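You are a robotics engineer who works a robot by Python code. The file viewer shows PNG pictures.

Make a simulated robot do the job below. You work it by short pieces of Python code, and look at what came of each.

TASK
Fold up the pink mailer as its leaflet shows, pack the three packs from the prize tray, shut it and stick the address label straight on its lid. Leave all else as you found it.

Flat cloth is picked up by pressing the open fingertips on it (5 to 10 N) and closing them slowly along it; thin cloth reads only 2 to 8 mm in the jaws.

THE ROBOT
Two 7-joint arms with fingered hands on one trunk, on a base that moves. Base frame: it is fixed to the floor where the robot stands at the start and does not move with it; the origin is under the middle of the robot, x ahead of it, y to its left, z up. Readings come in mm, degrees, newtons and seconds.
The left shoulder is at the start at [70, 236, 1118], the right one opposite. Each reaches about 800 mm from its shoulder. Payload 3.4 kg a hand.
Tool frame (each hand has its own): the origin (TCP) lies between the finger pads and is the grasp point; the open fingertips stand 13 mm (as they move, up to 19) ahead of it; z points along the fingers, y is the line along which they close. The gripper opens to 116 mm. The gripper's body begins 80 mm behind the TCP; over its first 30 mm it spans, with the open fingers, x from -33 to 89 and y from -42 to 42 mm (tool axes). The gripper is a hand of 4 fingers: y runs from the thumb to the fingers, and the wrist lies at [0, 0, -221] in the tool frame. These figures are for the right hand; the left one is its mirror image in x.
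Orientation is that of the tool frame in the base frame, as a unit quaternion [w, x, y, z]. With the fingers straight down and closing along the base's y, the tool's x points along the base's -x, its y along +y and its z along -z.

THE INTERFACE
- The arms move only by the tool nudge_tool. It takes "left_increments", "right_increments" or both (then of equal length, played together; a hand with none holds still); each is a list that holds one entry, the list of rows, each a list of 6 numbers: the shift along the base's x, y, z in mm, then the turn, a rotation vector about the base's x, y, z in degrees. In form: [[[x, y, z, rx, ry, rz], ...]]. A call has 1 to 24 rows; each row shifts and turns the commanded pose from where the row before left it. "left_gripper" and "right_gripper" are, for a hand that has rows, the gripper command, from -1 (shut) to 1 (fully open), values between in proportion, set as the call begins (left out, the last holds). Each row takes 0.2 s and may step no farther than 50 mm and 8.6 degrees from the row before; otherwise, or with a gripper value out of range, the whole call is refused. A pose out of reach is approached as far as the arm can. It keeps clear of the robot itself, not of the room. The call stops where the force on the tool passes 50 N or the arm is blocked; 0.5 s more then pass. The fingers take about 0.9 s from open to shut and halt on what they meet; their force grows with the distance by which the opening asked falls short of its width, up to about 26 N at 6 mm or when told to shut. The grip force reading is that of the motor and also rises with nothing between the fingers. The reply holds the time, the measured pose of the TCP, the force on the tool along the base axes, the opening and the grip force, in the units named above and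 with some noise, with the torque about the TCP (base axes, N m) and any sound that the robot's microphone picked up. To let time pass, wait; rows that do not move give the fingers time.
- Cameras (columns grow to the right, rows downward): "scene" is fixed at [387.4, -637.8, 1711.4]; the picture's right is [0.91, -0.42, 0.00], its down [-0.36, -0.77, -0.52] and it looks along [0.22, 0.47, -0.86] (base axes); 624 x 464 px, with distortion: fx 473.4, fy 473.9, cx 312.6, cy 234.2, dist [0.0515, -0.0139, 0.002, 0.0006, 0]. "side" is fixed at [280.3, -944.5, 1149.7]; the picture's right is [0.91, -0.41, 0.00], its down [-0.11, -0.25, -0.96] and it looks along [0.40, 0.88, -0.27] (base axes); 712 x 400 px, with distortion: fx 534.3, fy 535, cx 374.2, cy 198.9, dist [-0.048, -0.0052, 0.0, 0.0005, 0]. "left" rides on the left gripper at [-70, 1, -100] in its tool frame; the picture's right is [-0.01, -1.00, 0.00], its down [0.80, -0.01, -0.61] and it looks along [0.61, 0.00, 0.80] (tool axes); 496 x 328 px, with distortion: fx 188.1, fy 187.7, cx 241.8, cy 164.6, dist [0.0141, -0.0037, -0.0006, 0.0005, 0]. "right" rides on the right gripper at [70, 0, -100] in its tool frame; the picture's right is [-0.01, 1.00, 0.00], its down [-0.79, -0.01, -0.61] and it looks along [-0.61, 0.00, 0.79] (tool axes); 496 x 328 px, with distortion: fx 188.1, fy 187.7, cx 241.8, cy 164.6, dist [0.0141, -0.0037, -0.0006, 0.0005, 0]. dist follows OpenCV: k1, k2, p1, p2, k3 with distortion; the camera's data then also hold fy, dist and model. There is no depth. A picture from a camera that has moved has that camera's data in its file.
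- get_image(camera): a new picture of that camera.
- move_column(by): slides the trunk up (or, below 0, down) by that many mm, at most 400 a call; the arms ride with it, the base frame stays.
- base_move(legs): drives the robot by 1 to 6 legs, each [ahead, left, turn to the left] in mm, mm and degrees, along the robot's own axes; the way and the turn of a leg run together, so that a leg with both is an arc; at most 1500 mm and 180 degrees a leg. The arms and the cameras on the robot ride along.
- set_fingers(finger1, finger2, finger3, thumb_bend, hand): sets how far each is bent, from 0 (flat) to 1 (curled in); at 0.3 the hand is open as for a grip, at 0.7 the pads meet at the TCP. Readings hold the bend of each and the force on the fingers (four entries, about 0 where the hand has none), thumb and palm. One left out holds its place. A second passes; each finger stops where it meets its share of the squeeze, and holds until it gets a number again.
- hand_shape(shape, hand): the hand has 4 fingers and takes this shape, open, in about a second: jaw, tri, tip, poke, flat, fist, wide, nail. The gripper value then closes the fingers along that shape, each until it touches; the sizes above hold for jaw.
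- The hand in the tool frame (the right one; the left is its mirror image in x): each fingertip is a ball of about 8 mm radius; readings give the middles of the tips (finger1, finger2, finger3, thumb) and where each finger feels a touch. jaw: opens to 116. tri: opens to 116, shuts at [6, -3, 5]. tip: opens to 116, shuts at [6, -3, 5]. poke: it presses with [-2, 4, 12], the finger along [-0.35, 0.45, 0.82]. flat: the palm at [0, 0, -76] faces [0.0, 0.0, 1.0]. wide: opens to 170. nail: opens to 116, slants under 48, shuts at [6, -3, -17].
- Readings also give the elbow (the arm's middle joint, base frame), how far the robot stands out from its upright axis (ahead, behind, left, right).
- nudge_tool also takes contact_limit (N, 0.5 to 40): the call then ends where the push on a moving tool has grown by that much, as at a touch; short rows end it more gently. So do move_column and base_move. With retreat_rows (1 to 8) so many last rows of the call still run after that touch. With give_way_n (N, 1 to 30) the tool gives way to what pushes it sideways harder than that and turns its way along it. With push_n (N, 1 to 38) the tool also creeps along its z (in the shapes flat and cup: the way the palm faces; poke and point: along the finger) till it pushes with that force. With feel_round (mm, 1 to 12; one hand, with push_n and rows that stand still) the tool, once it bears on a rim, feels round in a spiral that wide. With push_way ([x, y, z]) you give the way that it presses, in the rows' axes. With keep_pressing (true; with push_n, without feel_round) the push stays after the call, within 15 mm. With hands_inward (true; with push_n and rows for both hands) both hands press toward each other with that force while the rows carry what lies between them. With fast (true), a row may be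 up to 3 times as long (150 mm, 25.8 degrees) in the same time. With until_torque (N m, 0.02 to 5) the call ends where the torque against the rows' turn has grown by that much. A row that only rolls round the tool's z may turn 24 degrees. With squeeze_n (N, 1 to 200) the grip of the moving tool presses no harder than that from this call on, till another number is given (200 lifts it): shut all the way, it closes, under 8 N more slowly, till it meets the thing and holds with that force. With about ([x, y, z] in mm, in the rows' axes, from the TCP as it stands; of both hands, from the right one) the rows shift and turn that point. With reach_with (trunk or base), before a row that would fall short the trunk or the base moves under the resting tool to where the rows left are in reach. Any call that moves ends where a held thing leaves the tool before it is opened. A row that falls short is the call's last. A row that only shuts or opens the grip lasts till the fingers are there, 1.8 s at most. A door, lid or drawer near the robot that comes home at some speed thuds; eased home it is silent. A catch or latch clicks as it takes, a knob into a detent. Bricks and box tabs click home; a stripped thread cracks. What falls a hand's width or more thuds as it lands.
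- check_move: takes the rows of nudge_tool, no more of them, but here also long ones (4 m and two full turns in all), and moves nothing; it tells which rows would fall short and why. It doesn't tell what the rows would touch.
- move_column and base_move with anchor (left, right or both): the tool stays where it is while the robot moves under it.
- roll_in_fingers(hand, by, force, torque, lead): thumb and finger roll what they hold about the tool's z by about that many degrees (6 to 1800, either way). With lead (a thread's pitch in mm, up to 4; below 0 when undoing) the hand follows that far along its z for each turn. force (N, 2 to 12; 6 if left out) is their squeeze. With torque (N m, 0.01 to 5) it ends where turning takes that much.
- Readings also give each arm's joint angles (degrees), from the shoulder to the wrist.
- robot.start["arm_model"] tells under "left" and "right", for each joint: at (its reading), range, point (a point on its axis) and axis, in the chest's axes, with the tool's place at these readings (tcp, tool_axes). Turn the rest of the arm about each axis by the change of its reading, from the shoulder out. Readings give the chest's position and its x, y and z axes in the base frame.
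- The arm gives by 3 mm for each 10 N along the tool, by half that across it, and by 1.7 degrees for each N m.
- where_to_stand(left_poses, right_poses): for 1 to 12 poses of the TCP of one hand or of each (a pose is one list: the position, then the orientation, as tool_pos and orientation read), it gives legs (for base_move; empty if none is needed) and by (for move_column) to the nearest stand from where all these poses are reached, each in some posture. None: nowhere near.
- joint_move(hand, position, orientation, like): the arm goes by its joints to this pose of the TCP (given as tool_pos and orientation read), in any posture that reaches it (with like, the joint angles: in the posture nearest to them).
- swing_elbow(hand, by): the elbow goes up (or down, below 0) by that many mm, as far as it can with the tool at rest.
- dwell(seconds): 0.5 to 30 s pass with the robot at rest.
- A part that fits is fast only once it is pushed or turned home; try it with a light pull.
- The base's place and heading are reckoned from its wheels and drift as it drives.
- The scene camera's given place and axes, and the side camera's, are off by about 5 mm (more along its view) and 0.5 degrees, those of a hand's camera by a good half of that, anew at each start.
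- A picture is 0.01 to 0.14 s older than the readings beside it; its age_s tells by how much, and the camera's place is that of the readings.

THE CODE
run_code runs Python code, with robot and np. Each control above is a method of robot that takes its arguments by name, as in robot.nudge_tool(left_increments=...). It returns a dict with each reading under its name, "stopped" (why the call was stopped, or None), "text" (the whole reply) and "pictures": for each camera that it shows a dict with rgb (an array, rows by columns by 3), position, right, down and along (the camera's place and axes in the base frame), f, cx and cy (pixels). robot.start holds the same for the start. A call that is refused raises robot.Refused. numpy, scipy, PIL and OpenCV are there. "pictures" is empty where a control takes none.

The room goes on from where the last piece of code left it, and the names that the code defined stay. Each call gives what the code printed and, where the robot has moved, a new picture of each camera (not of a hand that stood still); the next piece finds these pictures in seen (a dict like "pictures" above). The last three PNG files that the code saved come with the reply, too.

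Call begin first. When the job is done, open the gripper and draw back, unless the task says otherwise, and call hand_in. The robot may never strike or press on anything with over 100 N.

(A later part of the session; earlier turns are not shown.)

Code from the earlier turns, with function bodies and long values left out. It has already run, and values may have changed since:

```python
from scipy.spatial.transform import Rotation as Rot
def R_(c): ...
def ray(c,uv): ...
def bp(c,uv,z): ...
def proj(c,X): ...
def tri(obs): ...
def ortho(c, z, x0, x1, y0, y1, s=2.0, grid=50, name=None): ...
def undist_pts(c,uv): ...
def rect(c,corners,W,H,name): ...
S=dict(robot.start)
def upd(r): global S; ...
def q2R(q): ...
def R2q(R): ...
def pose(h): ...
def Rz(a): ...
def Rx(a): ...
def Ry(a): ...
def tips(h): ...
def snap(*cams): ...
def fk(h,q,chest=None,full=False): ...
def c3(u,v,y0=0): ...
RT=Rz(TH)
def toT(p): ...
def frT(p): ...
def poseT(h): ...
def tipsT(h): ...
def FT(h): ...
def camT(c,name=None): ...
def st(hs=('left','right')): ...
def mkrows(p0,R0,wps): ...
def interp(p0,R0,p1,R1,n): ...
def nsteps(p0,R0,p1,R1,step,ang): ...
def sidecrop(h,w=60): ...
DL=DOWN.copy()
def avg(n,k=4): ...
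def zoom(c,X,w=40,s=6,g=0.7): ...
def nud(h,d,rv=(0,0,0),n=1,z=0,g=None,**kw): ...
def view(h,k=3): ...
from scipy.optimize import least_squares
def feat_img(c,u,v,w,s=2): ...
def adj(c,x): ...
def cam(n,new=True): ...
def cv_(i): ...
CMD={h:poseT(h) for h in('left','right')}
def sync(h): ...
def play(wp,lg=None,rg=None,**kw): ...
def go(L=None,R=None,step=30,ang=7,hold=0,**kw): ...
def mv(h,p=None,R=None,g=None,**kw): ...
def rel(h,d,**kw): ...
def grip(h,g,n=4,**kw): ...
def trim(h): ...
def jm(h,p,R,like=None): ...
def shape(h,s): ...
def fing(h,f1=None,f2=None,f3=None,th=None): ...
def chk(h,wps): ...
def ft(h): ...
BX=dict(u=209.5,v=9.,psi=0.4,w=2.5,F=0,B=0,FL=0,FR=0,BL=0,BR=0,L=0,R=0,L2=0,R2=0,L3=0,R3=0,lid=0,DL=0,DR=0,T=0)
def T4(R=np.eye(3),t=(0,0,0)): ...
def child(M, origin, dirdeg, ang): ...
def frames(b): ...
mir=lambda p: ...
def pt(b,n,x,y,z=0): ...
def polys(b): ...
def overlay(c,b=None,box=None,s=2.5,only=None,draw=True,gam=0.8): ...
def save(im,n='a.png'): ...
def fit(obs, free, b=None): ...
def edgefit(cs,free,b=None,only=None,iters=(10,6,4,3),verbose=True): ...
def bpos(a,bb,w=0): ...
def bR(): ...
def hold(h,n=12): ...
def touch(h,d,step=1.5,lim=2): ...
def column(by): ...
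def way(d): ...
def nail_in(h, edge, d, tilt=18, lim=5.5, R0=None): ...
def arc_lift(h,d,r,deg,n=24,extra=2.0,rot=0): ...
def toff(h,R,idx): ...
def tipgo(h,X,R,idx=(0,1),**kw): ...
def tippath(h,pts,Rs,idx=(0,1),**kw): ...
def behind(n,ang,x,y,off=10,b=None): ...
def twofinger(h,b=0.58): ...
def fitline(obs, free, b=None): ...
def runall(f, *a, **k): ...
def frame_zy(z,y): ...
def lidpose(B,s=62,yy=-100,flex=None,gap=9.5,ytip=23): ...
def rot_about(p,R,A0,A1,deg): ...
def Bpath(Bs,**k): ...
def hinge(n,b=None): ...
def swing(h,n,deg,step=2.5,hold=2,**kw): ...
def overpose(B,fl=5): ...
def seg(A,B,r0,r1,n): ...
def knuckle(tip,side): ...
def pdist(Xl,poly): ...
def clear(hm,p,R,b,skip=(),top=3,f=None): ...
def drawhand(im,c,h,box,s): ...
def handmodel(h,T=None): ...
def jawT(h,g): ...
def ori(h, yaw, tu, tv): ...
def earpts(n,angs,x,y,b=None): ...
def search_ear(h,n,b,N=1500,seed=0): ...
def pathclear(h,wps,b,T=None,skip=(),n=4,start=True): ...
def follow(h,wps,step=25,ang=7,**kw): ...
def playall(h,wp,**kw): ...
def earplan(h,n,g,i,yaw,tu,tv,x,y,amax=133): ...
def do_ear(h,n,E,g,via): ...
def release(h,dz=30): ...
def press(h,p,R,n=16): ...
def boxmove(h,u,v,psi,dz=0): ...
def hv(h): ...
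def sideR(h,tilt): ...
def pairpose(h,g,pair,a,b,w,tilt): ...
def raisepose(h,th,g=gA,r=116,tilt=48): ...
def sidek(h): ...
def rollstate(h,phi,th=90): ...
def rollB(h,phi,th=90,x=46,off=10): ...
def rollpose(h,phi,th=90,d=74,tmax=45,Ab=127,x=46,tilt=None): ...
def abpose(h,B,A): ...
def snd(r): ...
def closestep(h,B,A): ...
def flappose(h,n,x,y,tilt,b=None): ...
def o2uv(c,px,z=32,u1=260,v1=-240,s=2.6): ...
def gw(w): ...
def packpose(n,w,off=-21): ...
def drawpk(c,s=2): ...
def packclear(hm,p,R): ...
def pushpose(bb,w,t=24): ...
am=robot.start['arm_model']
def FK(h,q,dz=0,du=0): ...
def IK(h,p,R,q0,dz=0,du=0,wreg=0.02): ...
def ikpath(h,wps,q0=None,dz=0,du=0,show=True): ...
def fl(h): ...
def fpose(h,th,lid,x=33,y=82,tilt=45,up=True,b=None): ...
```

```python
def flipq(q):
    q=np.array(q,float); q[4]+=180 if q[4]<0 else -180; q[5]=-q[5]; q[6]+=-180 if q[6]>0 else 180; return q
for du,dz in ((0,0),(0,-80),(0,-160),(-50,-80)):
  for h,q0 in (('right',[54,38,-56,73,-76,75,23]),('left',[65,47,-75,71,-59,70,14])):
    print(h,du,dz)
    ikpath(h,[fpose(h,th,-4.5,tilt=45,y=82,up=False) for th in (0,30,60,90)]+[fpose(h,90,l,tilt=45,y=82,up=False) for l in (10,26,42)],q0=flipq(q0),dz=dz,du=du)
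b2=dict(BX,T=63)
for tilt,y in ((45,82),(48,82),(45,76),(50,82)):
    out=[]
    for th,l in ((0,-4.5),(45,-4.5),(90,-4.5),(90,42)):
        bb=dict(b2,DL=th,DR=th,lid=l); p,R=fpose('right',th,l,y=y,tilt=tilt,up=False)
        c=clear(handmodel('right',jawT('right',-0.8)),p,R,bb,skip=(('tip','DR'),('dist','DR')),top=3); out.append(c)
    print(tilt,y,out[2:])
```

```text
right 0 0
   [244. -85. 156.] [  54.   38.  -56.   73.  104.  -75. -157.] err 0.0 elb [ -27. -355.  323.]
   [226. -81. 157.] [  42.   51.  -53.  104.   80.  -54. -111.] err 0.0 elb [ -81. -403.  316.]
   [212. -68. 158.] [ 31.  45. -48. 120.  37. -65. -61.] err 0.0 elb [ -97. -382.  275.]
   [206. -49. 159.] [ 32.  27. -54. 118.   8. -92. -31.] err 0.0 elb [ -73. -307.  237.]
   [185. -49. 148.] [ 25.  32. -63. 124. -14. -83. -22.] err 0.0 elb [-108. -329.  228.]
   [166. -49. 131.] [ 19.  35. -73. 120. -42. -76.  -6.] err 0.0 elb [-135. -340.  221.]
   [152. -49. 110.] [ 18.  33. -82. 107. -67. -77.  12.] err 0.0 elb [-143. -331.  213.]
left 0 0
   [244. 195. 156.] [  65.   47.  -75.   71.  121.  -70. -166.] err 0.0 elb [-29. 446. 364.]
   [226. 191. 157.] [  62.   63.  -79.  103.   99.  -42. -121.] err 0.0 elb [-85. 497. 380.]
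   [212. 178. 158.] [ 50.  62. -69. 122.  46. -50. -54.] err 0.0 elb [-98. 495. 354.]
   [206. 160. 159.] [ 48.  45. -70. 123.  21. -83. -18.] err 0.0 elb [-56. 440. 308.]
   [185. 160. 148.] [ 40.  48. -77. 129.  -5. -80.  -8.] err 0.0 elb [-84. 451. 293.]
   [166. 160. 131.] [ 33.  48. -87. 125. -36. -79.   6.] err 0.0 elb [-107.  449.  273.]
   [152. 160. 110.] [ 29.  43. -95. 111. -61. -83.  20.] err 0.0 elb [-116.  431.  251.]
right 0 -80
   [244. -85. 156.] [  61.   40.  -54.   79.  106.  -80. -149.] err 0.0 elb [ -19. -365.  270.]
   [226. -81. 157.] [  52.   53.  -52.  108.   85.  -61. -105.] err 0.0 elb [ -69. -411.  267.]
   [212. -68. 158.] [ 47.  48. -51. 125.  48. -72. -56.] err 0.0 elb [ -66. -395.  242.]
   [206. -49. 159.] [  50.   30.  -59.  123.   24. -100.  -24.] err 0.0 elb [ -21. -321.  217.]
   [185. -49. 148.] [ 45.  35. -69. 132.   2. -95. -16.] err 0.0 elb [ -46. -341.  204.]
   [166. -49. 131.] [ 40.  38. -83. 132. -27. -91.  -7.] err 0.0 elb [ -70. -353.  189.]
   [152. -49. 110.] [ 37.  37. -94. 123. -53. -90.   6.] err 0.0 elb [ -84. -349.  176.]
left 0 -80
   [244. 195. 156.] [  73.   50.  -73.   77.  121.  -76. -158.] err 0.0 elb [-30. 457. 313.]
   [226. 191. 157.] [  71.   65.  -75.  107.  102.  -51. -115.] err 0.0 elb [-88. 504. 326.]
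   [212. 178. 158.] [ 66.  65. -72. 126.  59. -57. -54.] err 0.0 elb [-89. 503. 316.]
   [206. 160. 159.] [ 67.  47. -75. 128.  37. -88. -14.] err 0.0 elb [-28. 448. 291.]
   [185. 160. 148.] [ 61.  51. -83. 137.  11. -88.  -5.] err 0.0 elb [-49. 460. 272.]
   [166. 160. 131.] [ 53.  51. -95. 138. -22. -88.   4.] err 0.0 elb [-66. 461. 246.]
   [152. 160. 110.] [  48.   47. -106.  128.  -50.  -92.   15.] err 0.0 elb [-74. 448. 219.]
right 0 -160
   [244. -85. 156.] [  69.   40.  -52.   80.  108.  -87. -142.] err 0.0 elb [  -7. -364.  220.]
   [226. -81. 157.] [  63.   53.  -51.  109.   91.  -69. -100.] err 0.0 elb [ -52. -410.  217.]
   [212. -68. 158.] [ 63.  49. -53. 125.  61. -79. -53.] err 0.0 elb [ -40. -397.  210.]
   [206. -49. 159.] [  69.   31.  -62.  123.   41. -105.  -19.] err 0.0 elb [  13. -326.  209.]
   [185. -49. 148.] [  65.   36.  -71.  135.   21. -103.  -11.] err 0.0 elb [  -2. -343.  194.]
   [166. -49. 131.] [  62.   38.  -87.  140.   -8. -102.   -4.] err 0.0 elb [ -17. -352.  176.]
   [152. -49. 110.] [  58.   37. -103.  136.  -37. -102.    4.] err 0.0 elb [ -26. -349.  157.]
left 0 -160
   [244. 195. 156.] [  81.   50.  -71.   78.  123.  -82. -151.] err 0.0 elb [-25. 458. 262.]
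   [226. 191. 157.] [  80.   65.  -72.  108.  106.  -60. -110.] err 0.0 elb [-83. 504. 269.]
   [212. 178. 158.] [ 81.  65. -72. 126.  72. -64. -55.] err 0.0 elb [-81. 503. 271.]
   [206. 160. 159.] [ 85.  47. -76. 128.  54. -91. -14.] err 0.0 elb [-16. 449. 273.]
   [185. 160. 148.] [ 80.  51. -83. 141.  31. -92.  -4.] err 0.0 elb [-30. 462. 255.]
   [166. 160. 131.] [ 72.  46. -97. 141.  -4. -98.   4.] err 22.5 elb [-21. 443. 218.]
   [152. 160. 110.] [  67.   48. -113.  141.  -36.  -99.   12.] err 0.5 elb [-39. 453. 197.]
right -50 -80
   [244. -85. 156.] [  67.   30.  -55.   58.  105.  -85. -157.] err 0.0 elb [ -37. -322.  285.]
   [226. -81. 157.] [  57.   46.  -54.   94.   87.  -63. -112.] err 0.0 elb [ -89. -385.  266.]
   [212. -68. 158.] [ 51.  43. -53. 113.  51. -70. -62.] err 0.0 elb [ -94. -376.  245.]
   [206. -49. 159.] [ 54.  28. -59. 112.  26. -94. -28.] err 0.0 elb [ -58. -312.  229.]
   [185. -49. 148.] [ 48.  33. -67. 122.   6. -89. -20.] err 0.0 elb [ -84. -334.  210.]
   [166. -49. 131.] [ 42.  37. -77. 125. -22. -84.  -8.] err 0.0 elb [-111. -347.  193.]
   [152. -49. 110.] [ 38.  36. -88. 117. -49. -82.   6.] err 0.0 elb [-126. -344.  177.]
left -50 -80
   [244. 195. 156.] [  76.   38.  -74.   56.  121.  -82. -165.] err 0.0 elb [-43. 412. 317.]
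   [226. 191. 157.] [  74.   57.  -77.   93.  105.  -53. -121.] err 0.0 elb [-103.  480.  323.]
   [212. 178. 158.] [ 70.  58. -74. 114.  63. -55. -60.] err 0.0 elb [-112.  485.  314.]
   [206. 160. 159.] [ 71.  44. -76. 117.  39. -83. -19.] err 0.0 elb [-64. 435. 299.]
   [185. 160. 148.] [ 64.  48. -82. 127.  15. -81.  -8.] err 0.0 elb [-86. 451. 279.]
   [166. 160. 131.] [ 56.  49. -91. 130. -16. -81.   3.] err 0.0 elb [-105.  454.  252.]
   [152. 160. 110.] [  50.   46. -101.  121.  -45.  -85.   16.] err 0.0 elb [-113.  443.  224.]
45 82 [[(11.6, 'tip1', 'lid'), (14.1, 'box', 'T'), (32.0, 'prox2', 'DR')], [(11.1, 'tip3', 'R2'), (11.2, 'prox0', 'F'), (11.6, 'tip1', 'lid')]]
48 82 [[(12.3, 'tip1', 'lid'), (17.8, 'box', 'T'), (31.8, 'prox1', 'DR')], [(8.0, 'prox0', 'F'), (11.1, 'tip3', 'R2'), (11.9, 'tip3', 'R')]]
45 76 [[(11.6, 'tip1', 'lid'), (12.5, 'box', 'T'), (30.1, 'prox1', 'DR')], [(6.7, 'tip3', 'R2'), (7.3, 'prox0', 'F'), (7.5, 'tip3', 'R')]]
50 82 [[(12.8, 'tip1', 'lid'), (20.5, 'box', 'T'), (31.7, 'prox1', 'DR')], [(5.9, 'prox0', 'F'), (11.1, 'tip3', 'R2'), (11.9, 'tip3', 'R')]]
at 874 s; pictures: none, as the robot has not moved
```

```python
def tpose(T_,x=38,y=-77,cam_back=True,b=None):
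    M=frames(dict(b or BX,T=T_))['T']; z=M[:3,1]; R=frame_zy(z,M[:3,2])
    if (R[:,0]@M[:3,0]>0)==cam_back: R=R@Rz(180)
    return (M@[x,y,-1,1])[:3]-5*z,R
h='right'
for cb in (True,False):
    print(cb)
    p0,R0=tpose(0,cam_back=cb)
    ikpath(h,[(p0+[0,-90,0],sideR(h,60)),(p0+[0,-70,0],R0)]+[tpose(t,cam_back=cb) for t in (0,45,90)])
    print([clear(handmodel(h,jawT(h,-0.9)),*tpose(t,cam_back=cb),dict(BX,T=t),skip=(('tip','T'),('dist','T')),top=2) for t in (0,45,90)])
p0,R0=tpose(0)
print(chk(h,[(p0+[-30,-110,0],sideR(h,45)),(p0+[0,-90,0],R0)]+[tpose(t) for t in (0,45,90)])[:400])
print(pathclear('left',[(bpos(-26,111,120),DL),(bpos(-24,111,48),DL)],BX,jawT('left',-0.3),n=8))
```

```text
True
   [ 251. -117.  250.] [ 49.  41. -38.  75. -68.  82. -72.] err 0.0 elb [ -44. -372.  318.]
   [251. -97. 250.] [ 43.  36. -41.  62. -38.  79.   0.] err 0.0 elb [ -49. -353.  291.]
   [251. -27. 250.] [ 43.  31. -44.  67. -41.  70.   2.] err 0.0 elb [ -41. -330.  280.]
   [223. -27. 242.] [ 34.  32. -36.  75. -47.  70. -40.] err 0.0 elb [ -68. -335.  258.]
   [210. -27. 216.] [ 28.  28. -29.  76. -53.  72. -85.] err 0.0 elb [ -85. -324.  238.]
[[(10.9, 'cam', 'DR'), (12.9, 'tip0', 'lid')], [(13.4, 'tip0', 'lid'), (19.0, 'cam', 'DR')], [(9.1, 'prox0', 'DR'), (9.6, 'dist0', 'lid')]]
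False
   [ 251. -117.  250.] [ 49.  41. -38.  75. -68.  82. -72.] err 0.0 elb [ -44. -372.  318.]
   [251. -97. 250.] [  34.   16.   -2.   62.  -74.   96. -169.] err 0.1 elb [ -51. -281.  243.]
   [251. -27. 250.] [  33.   10.   -6.   67.  -78.   88. -167.] err 0.0 elb [ -53. -251.  233.]
   [223. -27. 242.] [  20.   21.  -12.  104.  -90.   72. -169.] err 107.3 elb [-106. -297.  213.]
   [210. -27. 216.] [  77.   43. -113.   76. -161.  -61. -124.] err 0.0 elb [ -13. -373.  384.]
[[(12.9, 'tip2', 'lid'), (15.7, 'box', 'DR')], [(13.4, 'tip2', 'lid'), (16.5, 'box', 'DR')], [(9.1, 'prox2', 'DR'), (9.6, 'dist2', 'lid')]]
every row is in reach
right fingertips at the last pose, as now bent (base frame): [[621.0, 159.0, 961.0], [583.0, 156.0, 964.0], [592.0, 156.0, 1072.0], [630.0, 160.0, 1070.0]]
[(21.7, 'cam', 'T'), (12.1, 'cam', 'DL')]
at 874 s; pictures: scene, side
```

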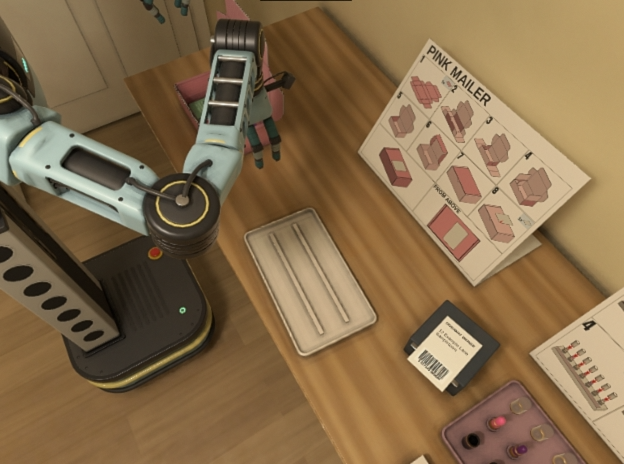

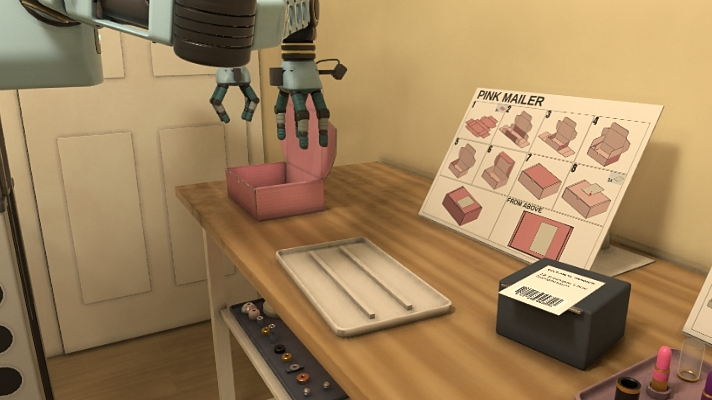

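```python
h='left'
runall(mv,h,bpos(-35,170,150),DL,g=-0.3); runall(mv,h,bpos(-26,111,110),DL,hold=1); trim(h)
mv(h,bpos(-24,111,48),DL,step=10,hold=2); save(overlay(cam('left'),s=2),'a.png'); grip(h,-1,n=4,squeeze_n=16); ft(h)
h='right'; p0,R0=tpose(0)
runall(mv,h,p0+[-40,-130,0],sideR(h,45),g=-0.4); runall(mv,h,p0+[0,-90,0],R0,hold=1); trim(h)
runall(mv,h,p0+[0,-45,0],R0,step=12,hold=2); st(h)
cr=cam('right'); save(overlay(cr,s=2),'b.png')
```

```text
trim left [ 1.5 -2.6  0.5] [0.2 0.3 0.5]
left p [137.3 166.9  44.7] F [ 0.6 -0.7 -0.8] ff [14.9, 13.7, 13.9, 0.0, 15.3, 0.0] tips [[156.4, 178.9, 41.8], [117.9, 178.8, 40.6], [118.5, 158.4, 40.7], [155.4, 159.7, 40.8]]
trim right [-0.2 -1.2  2. ] [-0.   0.2 -0.1]
right p [250.6 -68.6 248. ] z [0.0, 1.0, -0.0] y [-1.0, 0.0, 0.08] F [0.4 0.5 0.1] w 34.8 ff [0.1, 0.0, 0.0, 0.0, 0.1, 0.1] 
   q [44.9, 38.0, -48.4, 66.5, -33.2, 72.8, -1.0] elb [ -48.4 -358.1  295.7]
at 892 s; pictures: scene, right, left, side, a.png, b.png
```

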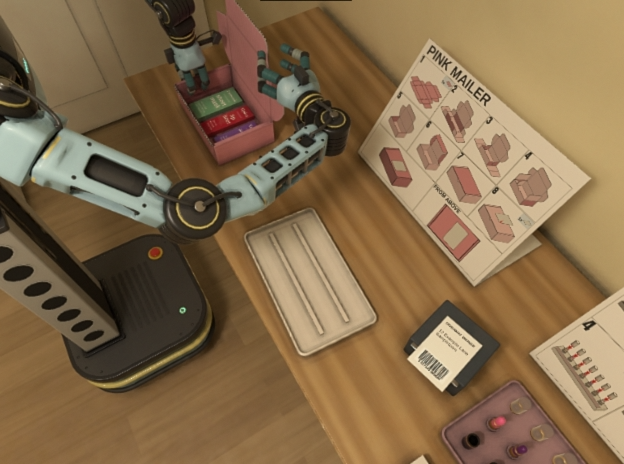

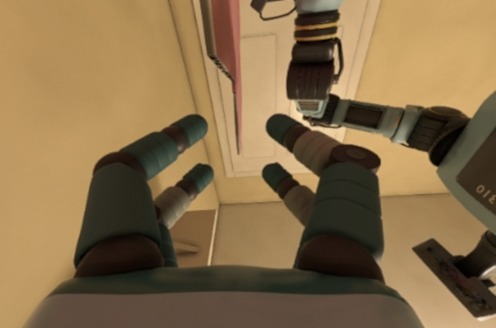

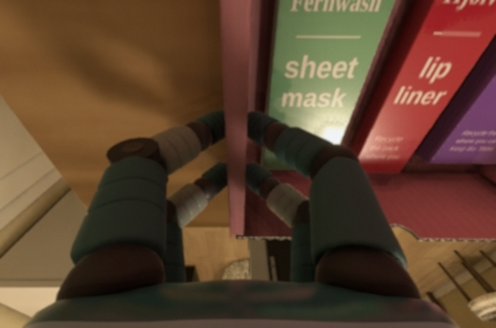

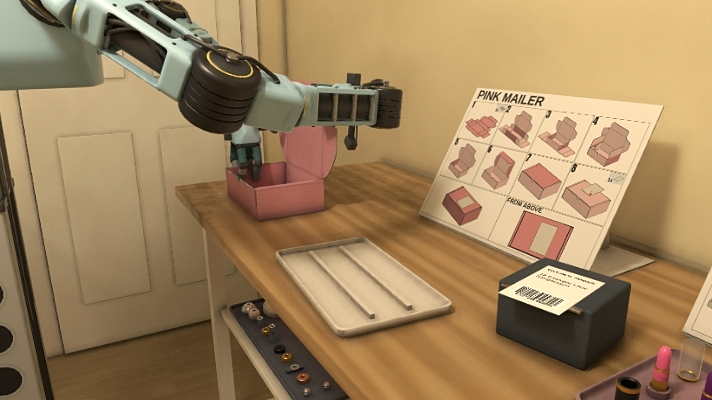

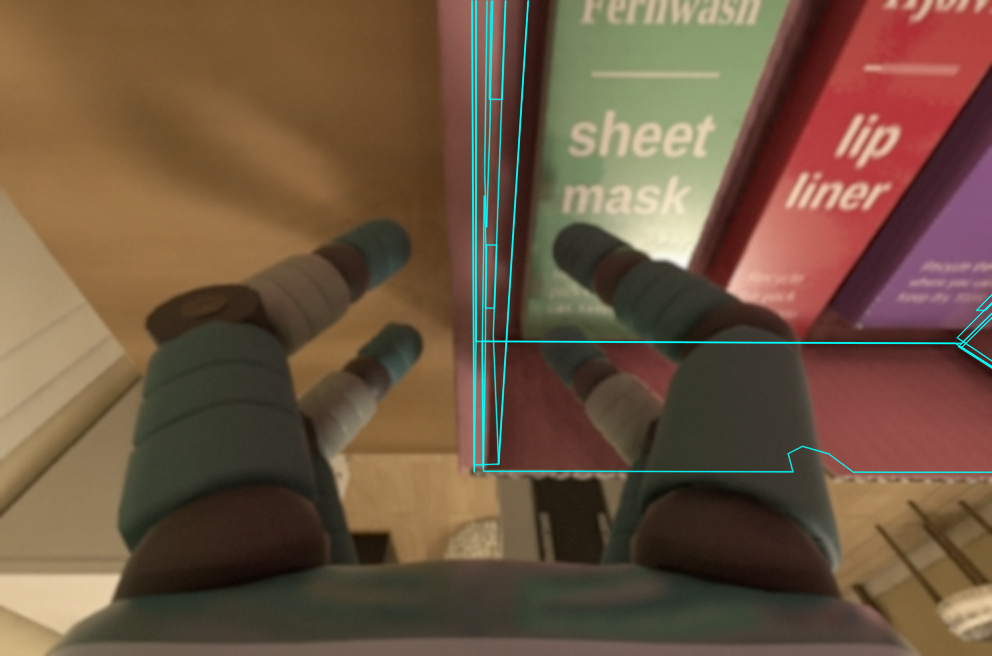

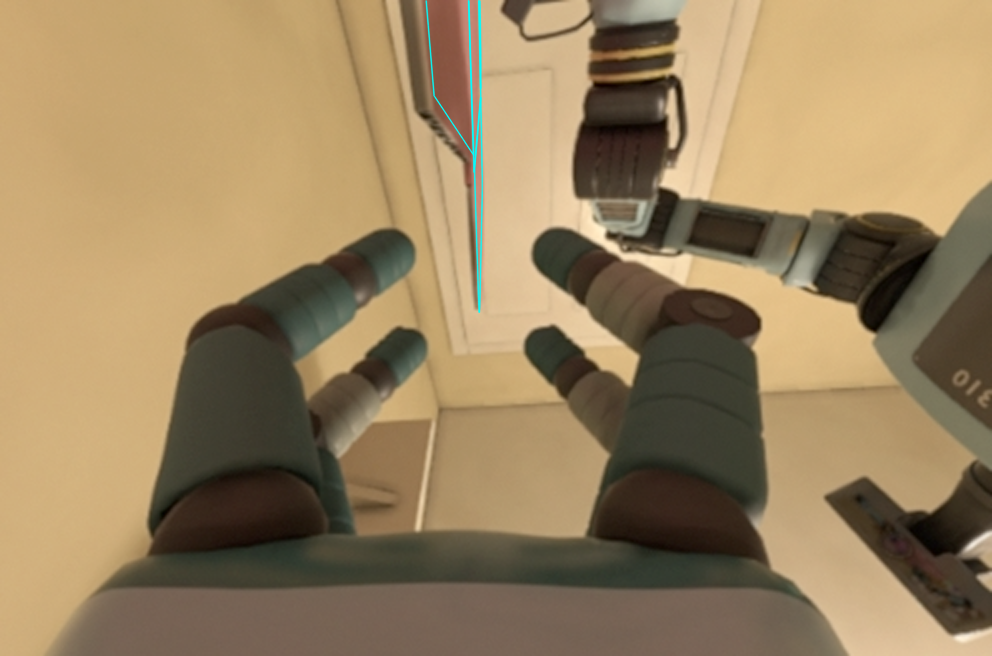

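```python
BX.update(v=57.3,u=163.0,lid=-4.7,DR=-4.7,DL=-1)
h='right'
mv(h,*tpose(0),step=8,hold=2,contact_limit=4); grip(h,-1,n=4,squeeze_n=18); ft(h)
for t0 in (0,30,60):
    ts=[t0+d for d in (6,12,18,24,30 if t0<60 else 29)]
    r=playall(h,[tpose(t) for t in ts]+[tpose(ts[-1])]); print(ts[-1],r['stopped'],(np.array(S[h+'_torque'])@RT).round(2)); ft(h)
    if np.linalg.norm(FT(h))>10: break
cr=cam('right'); save(overlay(cr,dict(BX,T=ts[-1]),s=2),'a.png'); ft('left')
```

```text
right p [253.2 -22.9 249.1] F [0.2 1.9 0.8] ff [15.7, 13.0, 12.0, 0.1, 16.8, 0.0] tips [[244.7, -19.0, 230.4], [246.5, -20.3, 268.9], [260.5, -21.0, 268.2], [257.7, -19.3, 229.3]]
30 None [0.  0.3 0.1]
right p [234.2 -24.1 247.2] F [-2.1  3.4  4.9] ff [19.1, 10.4, 16.3, 0.0, 13.3, 0.0] tips [[234.9, -20.6, 226.3], [221.0, -22.4, 261.7], [233.4, -21.4, 266.7], [245.5, -19.8, 232.1]]
60 None [-0.   0.1  0. ]
right p [216.8 -24.7 235.4] F [-1.1  3.9  6.7] ff [16.9, 11.0, 15.2, 0.1, 17.4, 0.0] tips [[228.0, -21.3, 217.7], [198.1, -23.0, 241.3], [206.4, -22.0, 251.9], [234.7, -20.9, 227.8]]
89 None [ 0. -0. -0.]
right p [210.2 -24.6 218.5] F [-1.3  3.4  6.9] ff [15.7, 10.7, 14.0, 0.0, 18.8, 0.0] tips [[228.6, -20.3, 210.1], [190.5, -21.9, 214.8], [192.5, -22.1, 227.1], [230.3, -20.6, 222.1]]
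left p [137.4 167.9  46.9] F [ 0.2 -2.6  0.1] ff [15.6, 13.0, 13.7, 0.1, 17.9, 0.1] tips [[156.5, 179.8, 44.0], [118.0, 179.9, 42.7], [118.6, 159.5, 42.9], [155.4, 160.2, 43.1]]
at 902 s; pictures: scene, right, side, a.png
```

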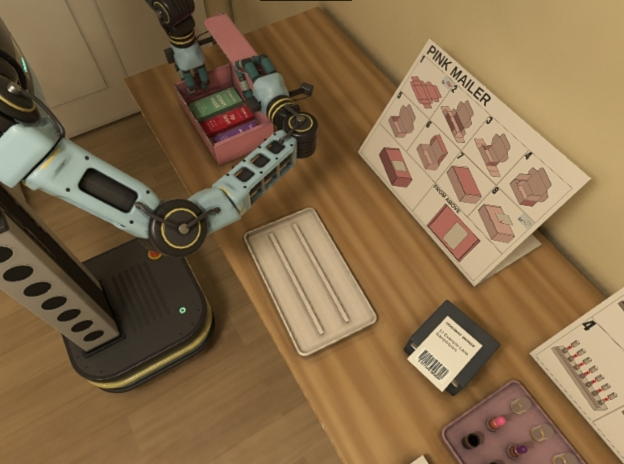

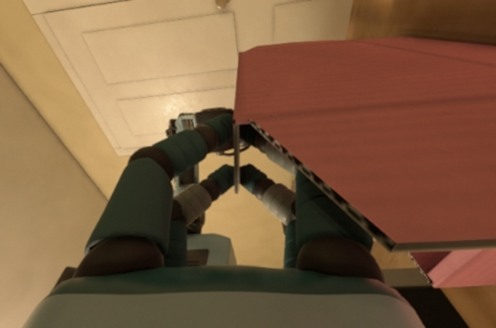

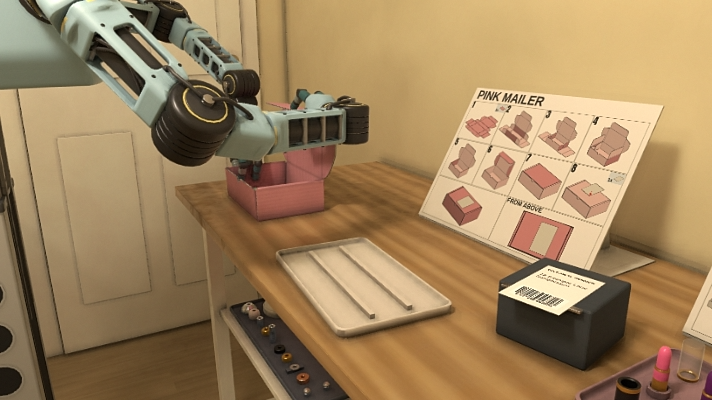

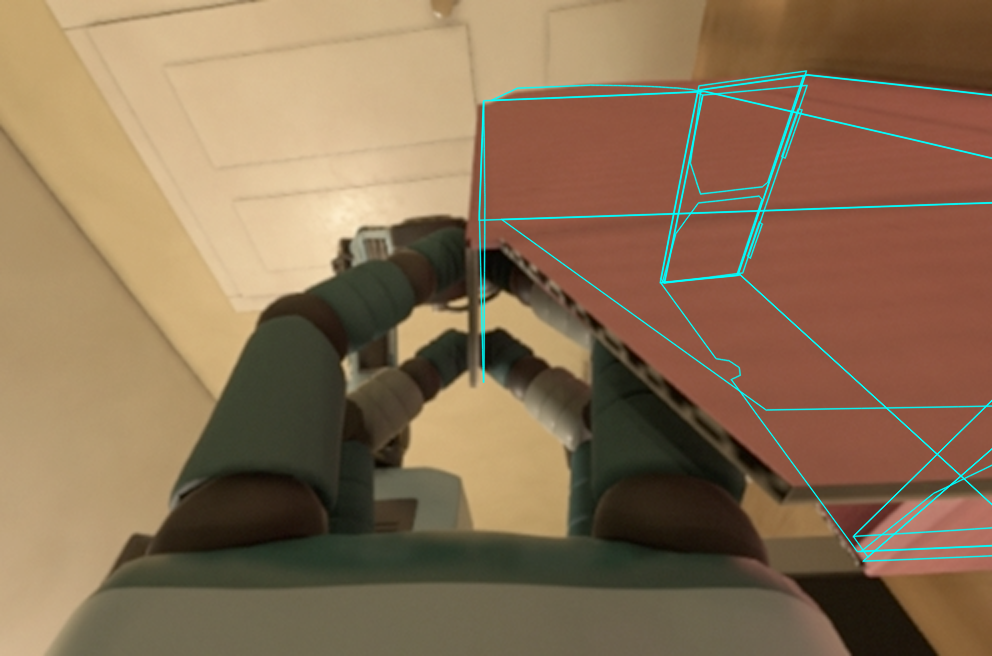

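```python
h='right'
r=playall(h,[tpose(t) for t in (83,77,71,65,60,57,57)]); ft(h)
grip(h,-0.4,n=4,squeeze_n=200); ft(h)
p,R=CMD[h]; runall(mv,h,p+[0,-60,0],R,step=10,hold=1); c1=avg('right',3)
runall(mv,h,p+[-30,-190,10],R,step=20,hold=2); c2=avg('right',3)
cs=avg('scene'); cd=avg('side')
BX['T']=55
b=edgefit([cs,cd,c1,c2],['u','v','lid','T','DR'],only=['lid','T','DL','DR','R','F'])
save(overlay(c1,b,s=2),'a.png'); save(overlay(c2,b,s=2),'b.png'); save(overlay(cd,b,box=(190,60,390,260),s=4),'c.png')
```

```text
right p [218.1 -23.6 237.1] F [0.4 3.2 1.8] ff [16.2, 13.1, 13.3, 0.0, 17.5, 0.0] tips [[229.4, -19.5, 220.3], [198.6, -20.6, 243.1], [206.2, -21.7, 253.4], [237.1, -19.6, 229.6]]
right p [218.7 -24.4 235.4] F [-0.5 -0.3  0.2] ff [0.1, 0.1, 0.0, 0.0, 0.0, 0.0] tips [[218.0, -20.0, 204.3], [189.3, -19.9, 227.7], [219.6, -19.5, 266.9], [249.0, -18.9, 242.9]]
edgefit 433 {'u': 162.1, 'v': 54.6, 'lid': -5.6, 'T': 54.8, 'DR': -3.4} med 0.59
at 910 s; pictures: scene, right, side, a.png, b.png, c.png
```

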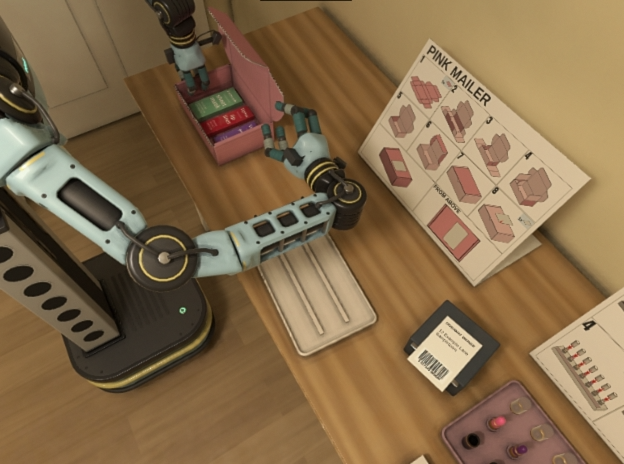

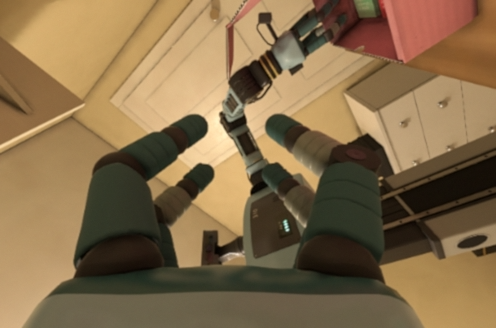

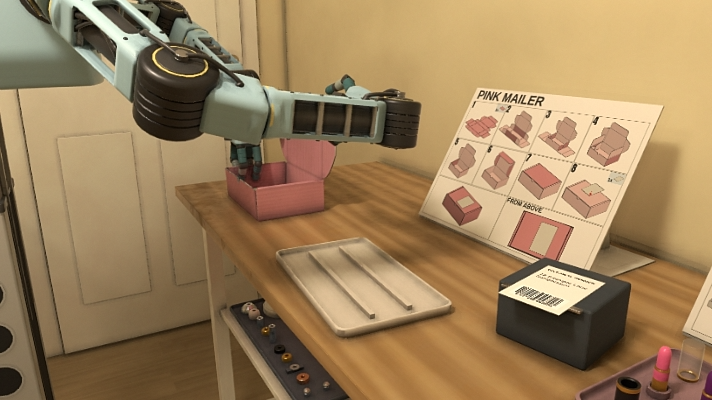

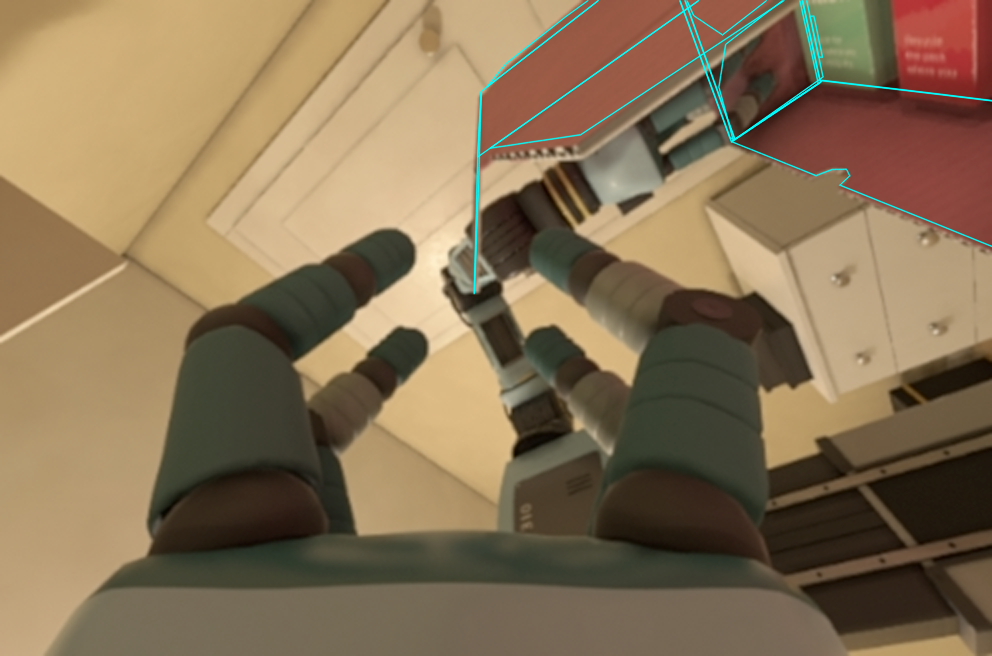

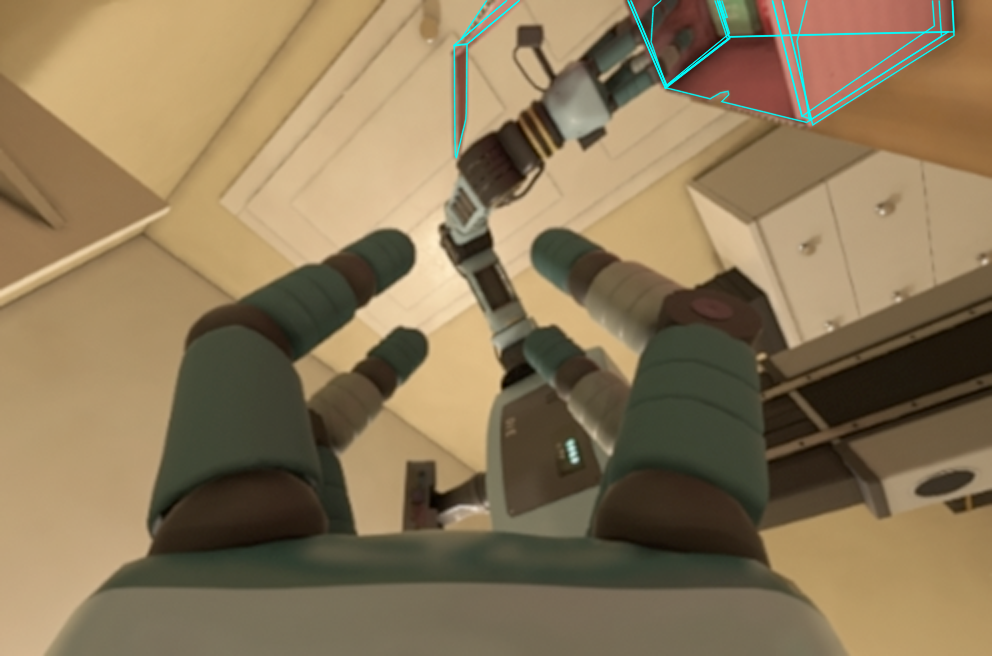

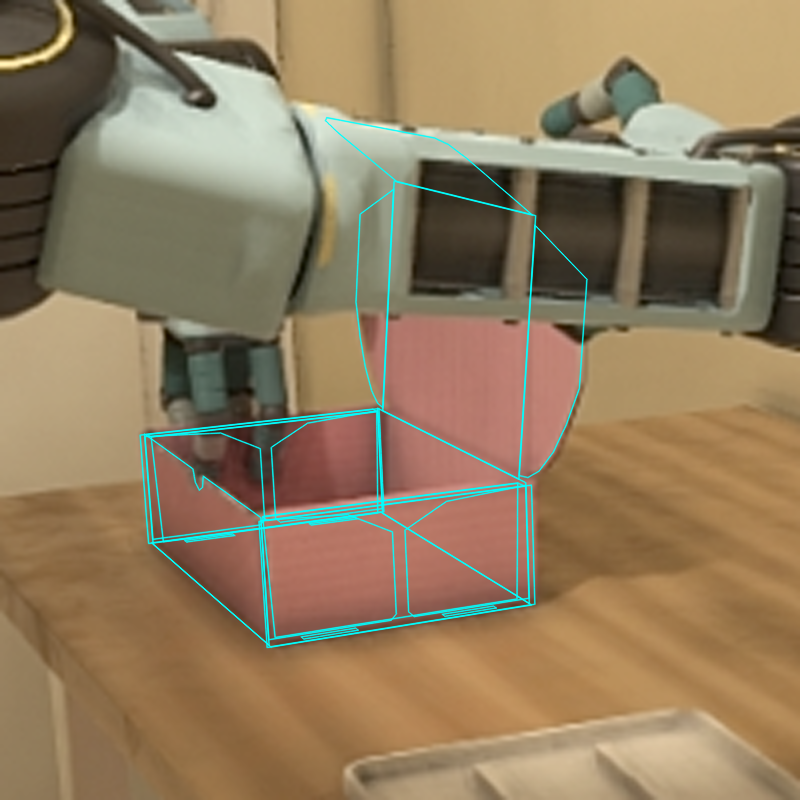

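```python
BX.update(T=55,lid=-5,u=162.8,v=56.8)
h='left'; grip(h,-0.3,n=4,squeeze_n=200); runall(mv,h,bpos(-30,112,100),DL,step=12); runall(mv,h,bpos(-60,200,170),DL,step=20)
print('door floor',[bp(cs,px,-800).round(0) for px in ((52,138),(125,112))])
go(L=(np.array([120,300,330.]),sideR('left',35)),R=(np.array([140,-230,330.]),sideR('right',45)),hold=1); st()
cs=avg('scene'); cd=avg('side')
b=edgefit([cs,cd],['u','v','psi','lid','T','DR','DL'],only=['lid','T','DL','DR','R','F','L'])
QM={'right':np.array([75,62,-62,112,-90,22,20.]),'left':np.array([85,68,-72,112,-90,22,20.])}
for h in QM:
    print(h)
    q0=np.array(S[h+'_joint angles']); q1=QM[h]; q2=flipq(q1)
    pf,Rf=fpose(h,0,-5,up=False); q3,e=IK(h,pf-Rf[:,2]*130,Rf,flipq([60,45,-60,75,-70,72,20])); print(q3.round(0),e)
    for qa,qb in ((q0,q1),(q1,q2),(q2,q3)):
        print([FK(h,qa+(qb-qa)*t)[0].round(0).tolist() for t in (0,.25,.5,.75,1)])
```

```text
door floor [array([-350., 1124., -800.]), array([  -6., 1115., -800.])]
  off by left [-1.1  4.  -3.7]
left p [118.9 304.  326.3] z [0.0, -0.58, -0.82] y [0.01, 0.82, -0.58] F [-0.1  0.5  0.5] w 40.8 ff [0.0, 0.1, 0.0, 0.0, 0.0, 0.0] 
   q [109.1, 84.0, -98.7, 109.3, -53.2, 82.8, -64.2] elb [-163.9  537.1  460.4]
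right p [ 142.2 -229.6  329. ] z [-0.0, 0.71, -0.7] y [0.0, -0.7, -0.71] F [-0.6  0.9  0. ] w 34.9 ff [0.0, 0.1, 0.0, 0.0, 0.1, 0.0] 
   q [41.9, 72.3, -26.3, 102.3, -58.1, 89.7, -62.4] elb [-140.3 -460.3  389.7]
edgefit 306 {'u': 163.5, 'v': 57.9, 'psi': -0.2, 'lid': -5.4, 'T': 56.3, 'DR': -3.4, 'DL': 0.2} med 0.37
right
[  66.   48.  -58.   69.  115.  -87. -160.] 0.003396910818936459
[[139.0, -229.0, 330.0], [201.0, -193.0, 342.0], [252.0, -156.0, 373.0], [283.0, -116.0, 422.0], [288.0, -72.0, 481.0]]
[[288.0, -72.0, 481.0], [264.0, -55.0, 536.0], [284.0, -78.0, 566.0], [309.0, -95.0, 535.0], [288.0, -72.0, 482.0]]
[[288.0, -72.0, 482.0], [320.0, -106.0, 406.0], [319.0, -136.0, 336.0], [293.0, -158.0, 281.0], [253.0, -175.0, 247.0]]
left
[  67.   50.  -57.   63.  115.  -92. -167.] 0.0060570280715444725
[[117.0, 305.0, 330.0], [184.0, 281.0, 340.0], [242.0, 251.0, 371.0], [282.0, 214.0, 419.0], [298.0, 177.0, 479.0]]
[[298.0, 177.0, 479.0], [275.0, 153.0, 532.0], [293.0, 175.0, 564.0], [316.0, 196.0, 535.0], [298.0, 177.0, 479.0]]
[[298.0, 177.0, 479.0], [332.0, 221.0, 407.0], [329.0, 255.0, 337.0], [299.0, 276.0, 282.0], [253.0, 289.0, 247.0]]
at 918 s; pictures: scene, right, left, side
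```

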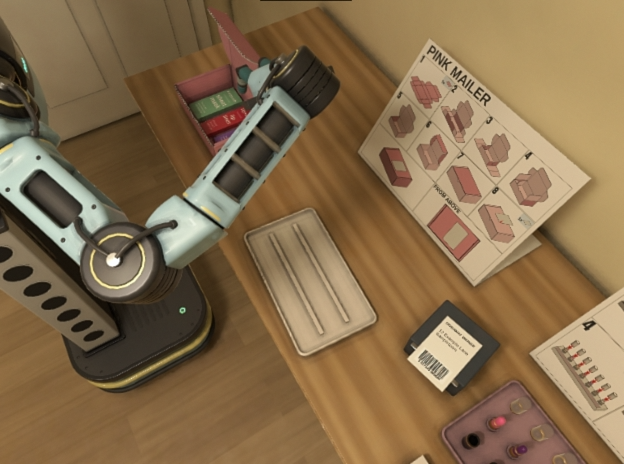

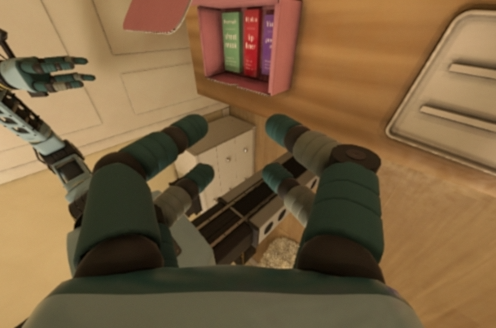

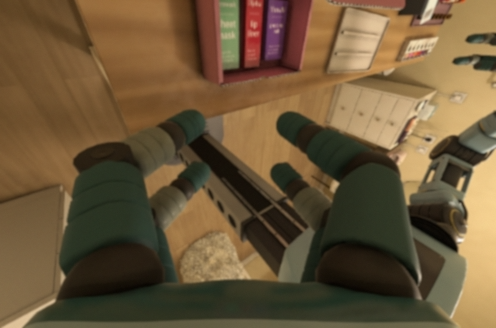

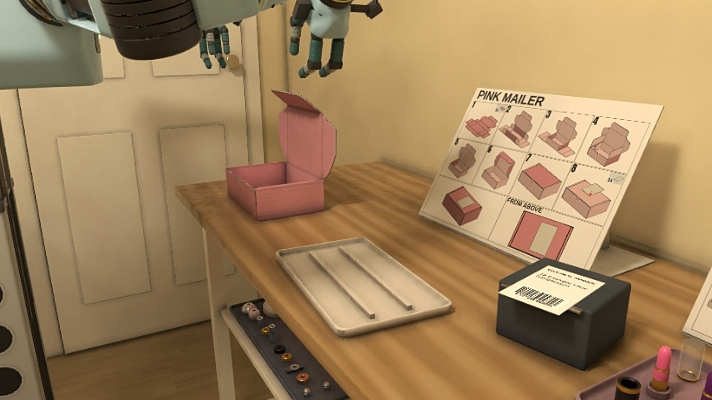

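```python
BX.update(u=163.1,v=57.4,psi=-0.1,lid=-5.3,T=56,DR=-3.6,DL=0)
for h in ('right','left'):
    q1=QM[h].copy(); q1[6]=40; p,R,_=FK(h,q1)
    r=jm(h,p,R,like=q1); print(r['stopped']); r=jm(h,p,R,like=flipq(q1)); print(r['stopped']); st(h); sync(h)
    pf,Rf=fpose(h,12,-5,up=False); P=pf-Rf[:,2]*200
    q3,e=IK(h,P,Rf,S[h+'_joint angles']); print(P,q3.round(0),e)
    r=jm(h,P,Rf,like=q3); print(r['stopped']); st(h)
column(-60)
for h in ('right','left'):
    trim(h); th0=BX[fl(h)]; pf,Rf=fpose(h,th0,-5.3,up=False)
    print(chk(h,[(pf-Rf[:,2]*90,Rf)]+[fpose(h,th,-5.3,up=False) for th in (th0,15,30,45,60,75,90)]+[fpose(h,90,l,up=False) for l in (5,15,25,35,42)])[:400])
```

```text
None
None
right p [288.9 -71.8 481.1] z [0.66, 0.74, -0.1] y [-0.54, 0.38, -0.75] F [-0.6  0.4 -0.3] w 34.9 ff [0.0, 0.0, 0.0, 0.1, 0.1, 0.0] 
   q [84.7, 64.5, -73.6, 113.0, 92.7, -17.4, -139.1] elb [ -81.1 -436.2  442.3]
[ 220.  -220.5  299.7] [  80.   68.  -76.   88.  126.  -76. -150.] 0.013866795436602422
None
right p [ 220.8 -220.7  299.5] z [0.08, 0.69, -0.71] y [-0.97, 0.21, 0.09] F [ 0.5  0.2 -0.2] w 34.9 ff [0.1, 0.0, 0.0, 0.1, 0.0, 0.1] 
   q [78.5, 68.2, -73.4, 88.8, 125.5, -75.9, -149.5] elb [ -94.6 -447.2  430.9]
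None
None
left p [297.9 176.8 482.7] z [0.73, -0.67, -0.15] y [-0.5, -0.36, -0.79] F [ 1.1 -0.2  0. ] w 41.1 ff [0.0, 0.0, 0.0, 0.0, 0.0, 0.0] 
   q [86.9, 69.2, -74.8, 113.1, 90.1, -20.5, -139.6] elb [-97.4 512.  452.6]
[221.  335.1 299.7] [  80.   70.  -76.   81.  128.  -81. -158.] 0.016456817952781005
None
left p [221.9 335.  299.9] z [0.08, -0.69, -0.72] y [-0.98, -0.21, 0.08] F [ 0.5 -0.4 -0.4] w 41.1 ff [0.1, 0.0, 0.1, 0.1, 0.1, 0.0] 
   q [78.7, 70.1, -73.2, 81.3, 127.3, -81.9, -156.8] elb [-100.3  515.8  433.3]
chest w [-288.5   31.7  390.3]
trim right [-1.   1.3  0.1] [0. 0. 0.]
every row is in reach
right fingertips at the last pose, as now bent (base frame): [[552.0, 153.0, 890.0], [554.0, 153.0, 928.0], [560.0, 104.0, 928.0], [558.0, 104.0, 890.0]]
trim left [-0.1 -0.1 -0.6] [-0.1 -0.1  0. ]
every row is in reach
left fingertips at the last pose, as now bent (base frame): [[537.0, 307.0, 890.0], [539.0, 307.0, 928.0], [534.0, 365.0, 928.0], [531.0, 364.0, 891.0]]
at 936 s; pictures: scene, right, left, side
```

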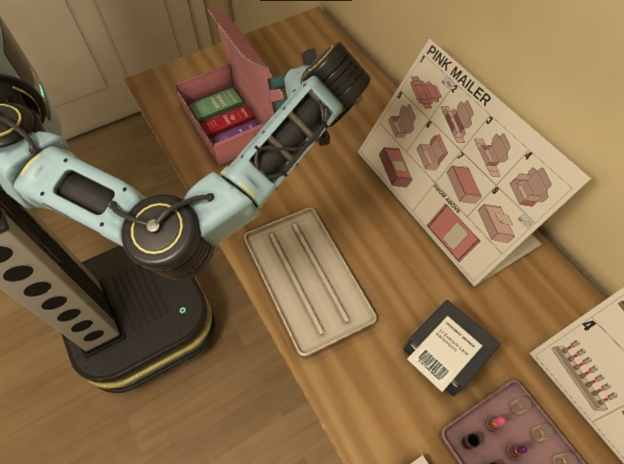

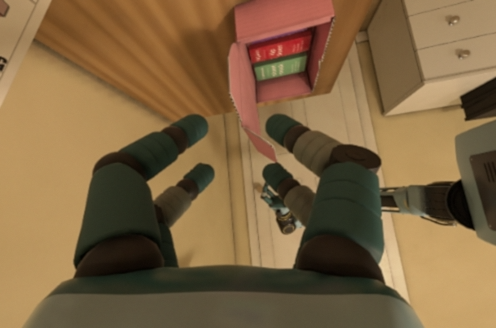

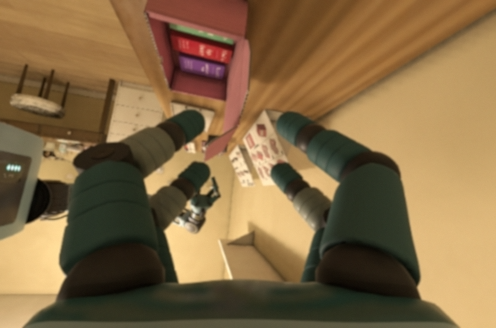

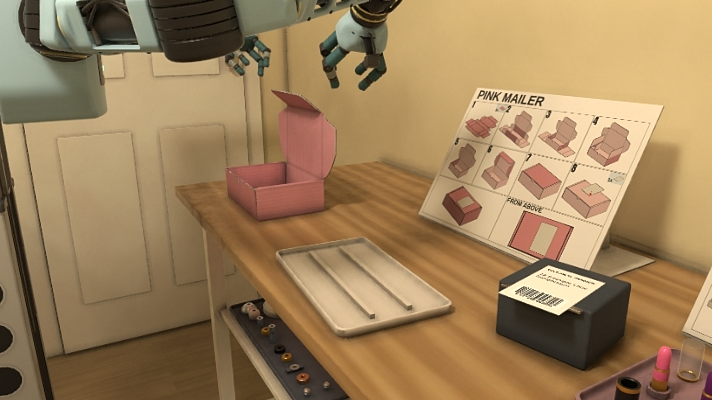

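```python
XF=35
def both(thL,thR,lid,back=0):
    out={}
    for h,th in (('left',thL),('right',thR)):
        p,R=fpose(h,th,lid,x=XF,up=False); out[h]=(p-R[:,2]*back,R)
    return out
o=both(BX['DL'],BX['DR'],BX['lid'],90); go(L=o['left'],R=o['right'],step=20,hold=2,lg=-0.45,rg=-0.45)
cl=avg('left',3); cr=avg('right',3); cs=avg('scene'); cd=avg('side')
b=edgefit([cs,cd,cl,cr],['u','v','psi','lid','T','DR','DL'],only=['lid','T','DL','DR','R','F','L'])
trim('left'); trim('right')
o=both(BX['DL'],BX['DR'],BX['lid'],0); go(L=o['left'],R=o['right'],step=10,hold=2); ft('left'); ft('right')
save(overlay(cam('left'),s=2),'a.png'); save(overlay(cam('right'),s=2),'b.png')
```

```text
edgefit 607 {'u': 164.0, 'v': 57.5, 'psi': -0.1, 'lid': -5.1, 'T': 53.8, 'DR': -3.3, 'DL': 0.2} med 0.57
trim left [-0.7  1.  -1.2] [-0.1 -0.1 -0.2]
trim right [-0.1 -2.   0. ] [-0.2  0.2 -0.2]
left p [245.9 197.6 156.5] F [-0.3  0.1 -0.2] ff [0.0, 0.0, 0.1, 0.0, 0.0, 0.1] tips [[220.2, 207.7, 141.4], [223.6, 180.7, 167.8], [270.5, 180.8, 164.6], [268.2, 206.9, 138.7]]
right p [248.4 -82.9 154.8] F [0.6 0.  0.3] ff [0.0, 0.0, 0.1, 0.0, 0.0, 0.1] tips [[223.1, -94.9, 140.4], [224.9, -67.9, 166.7], [271.0, -64.0, 163.0], [271.8, -91.2, 135.0]]
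at 942 s; pictures: scene, right, left, side, a.png, b.png
```

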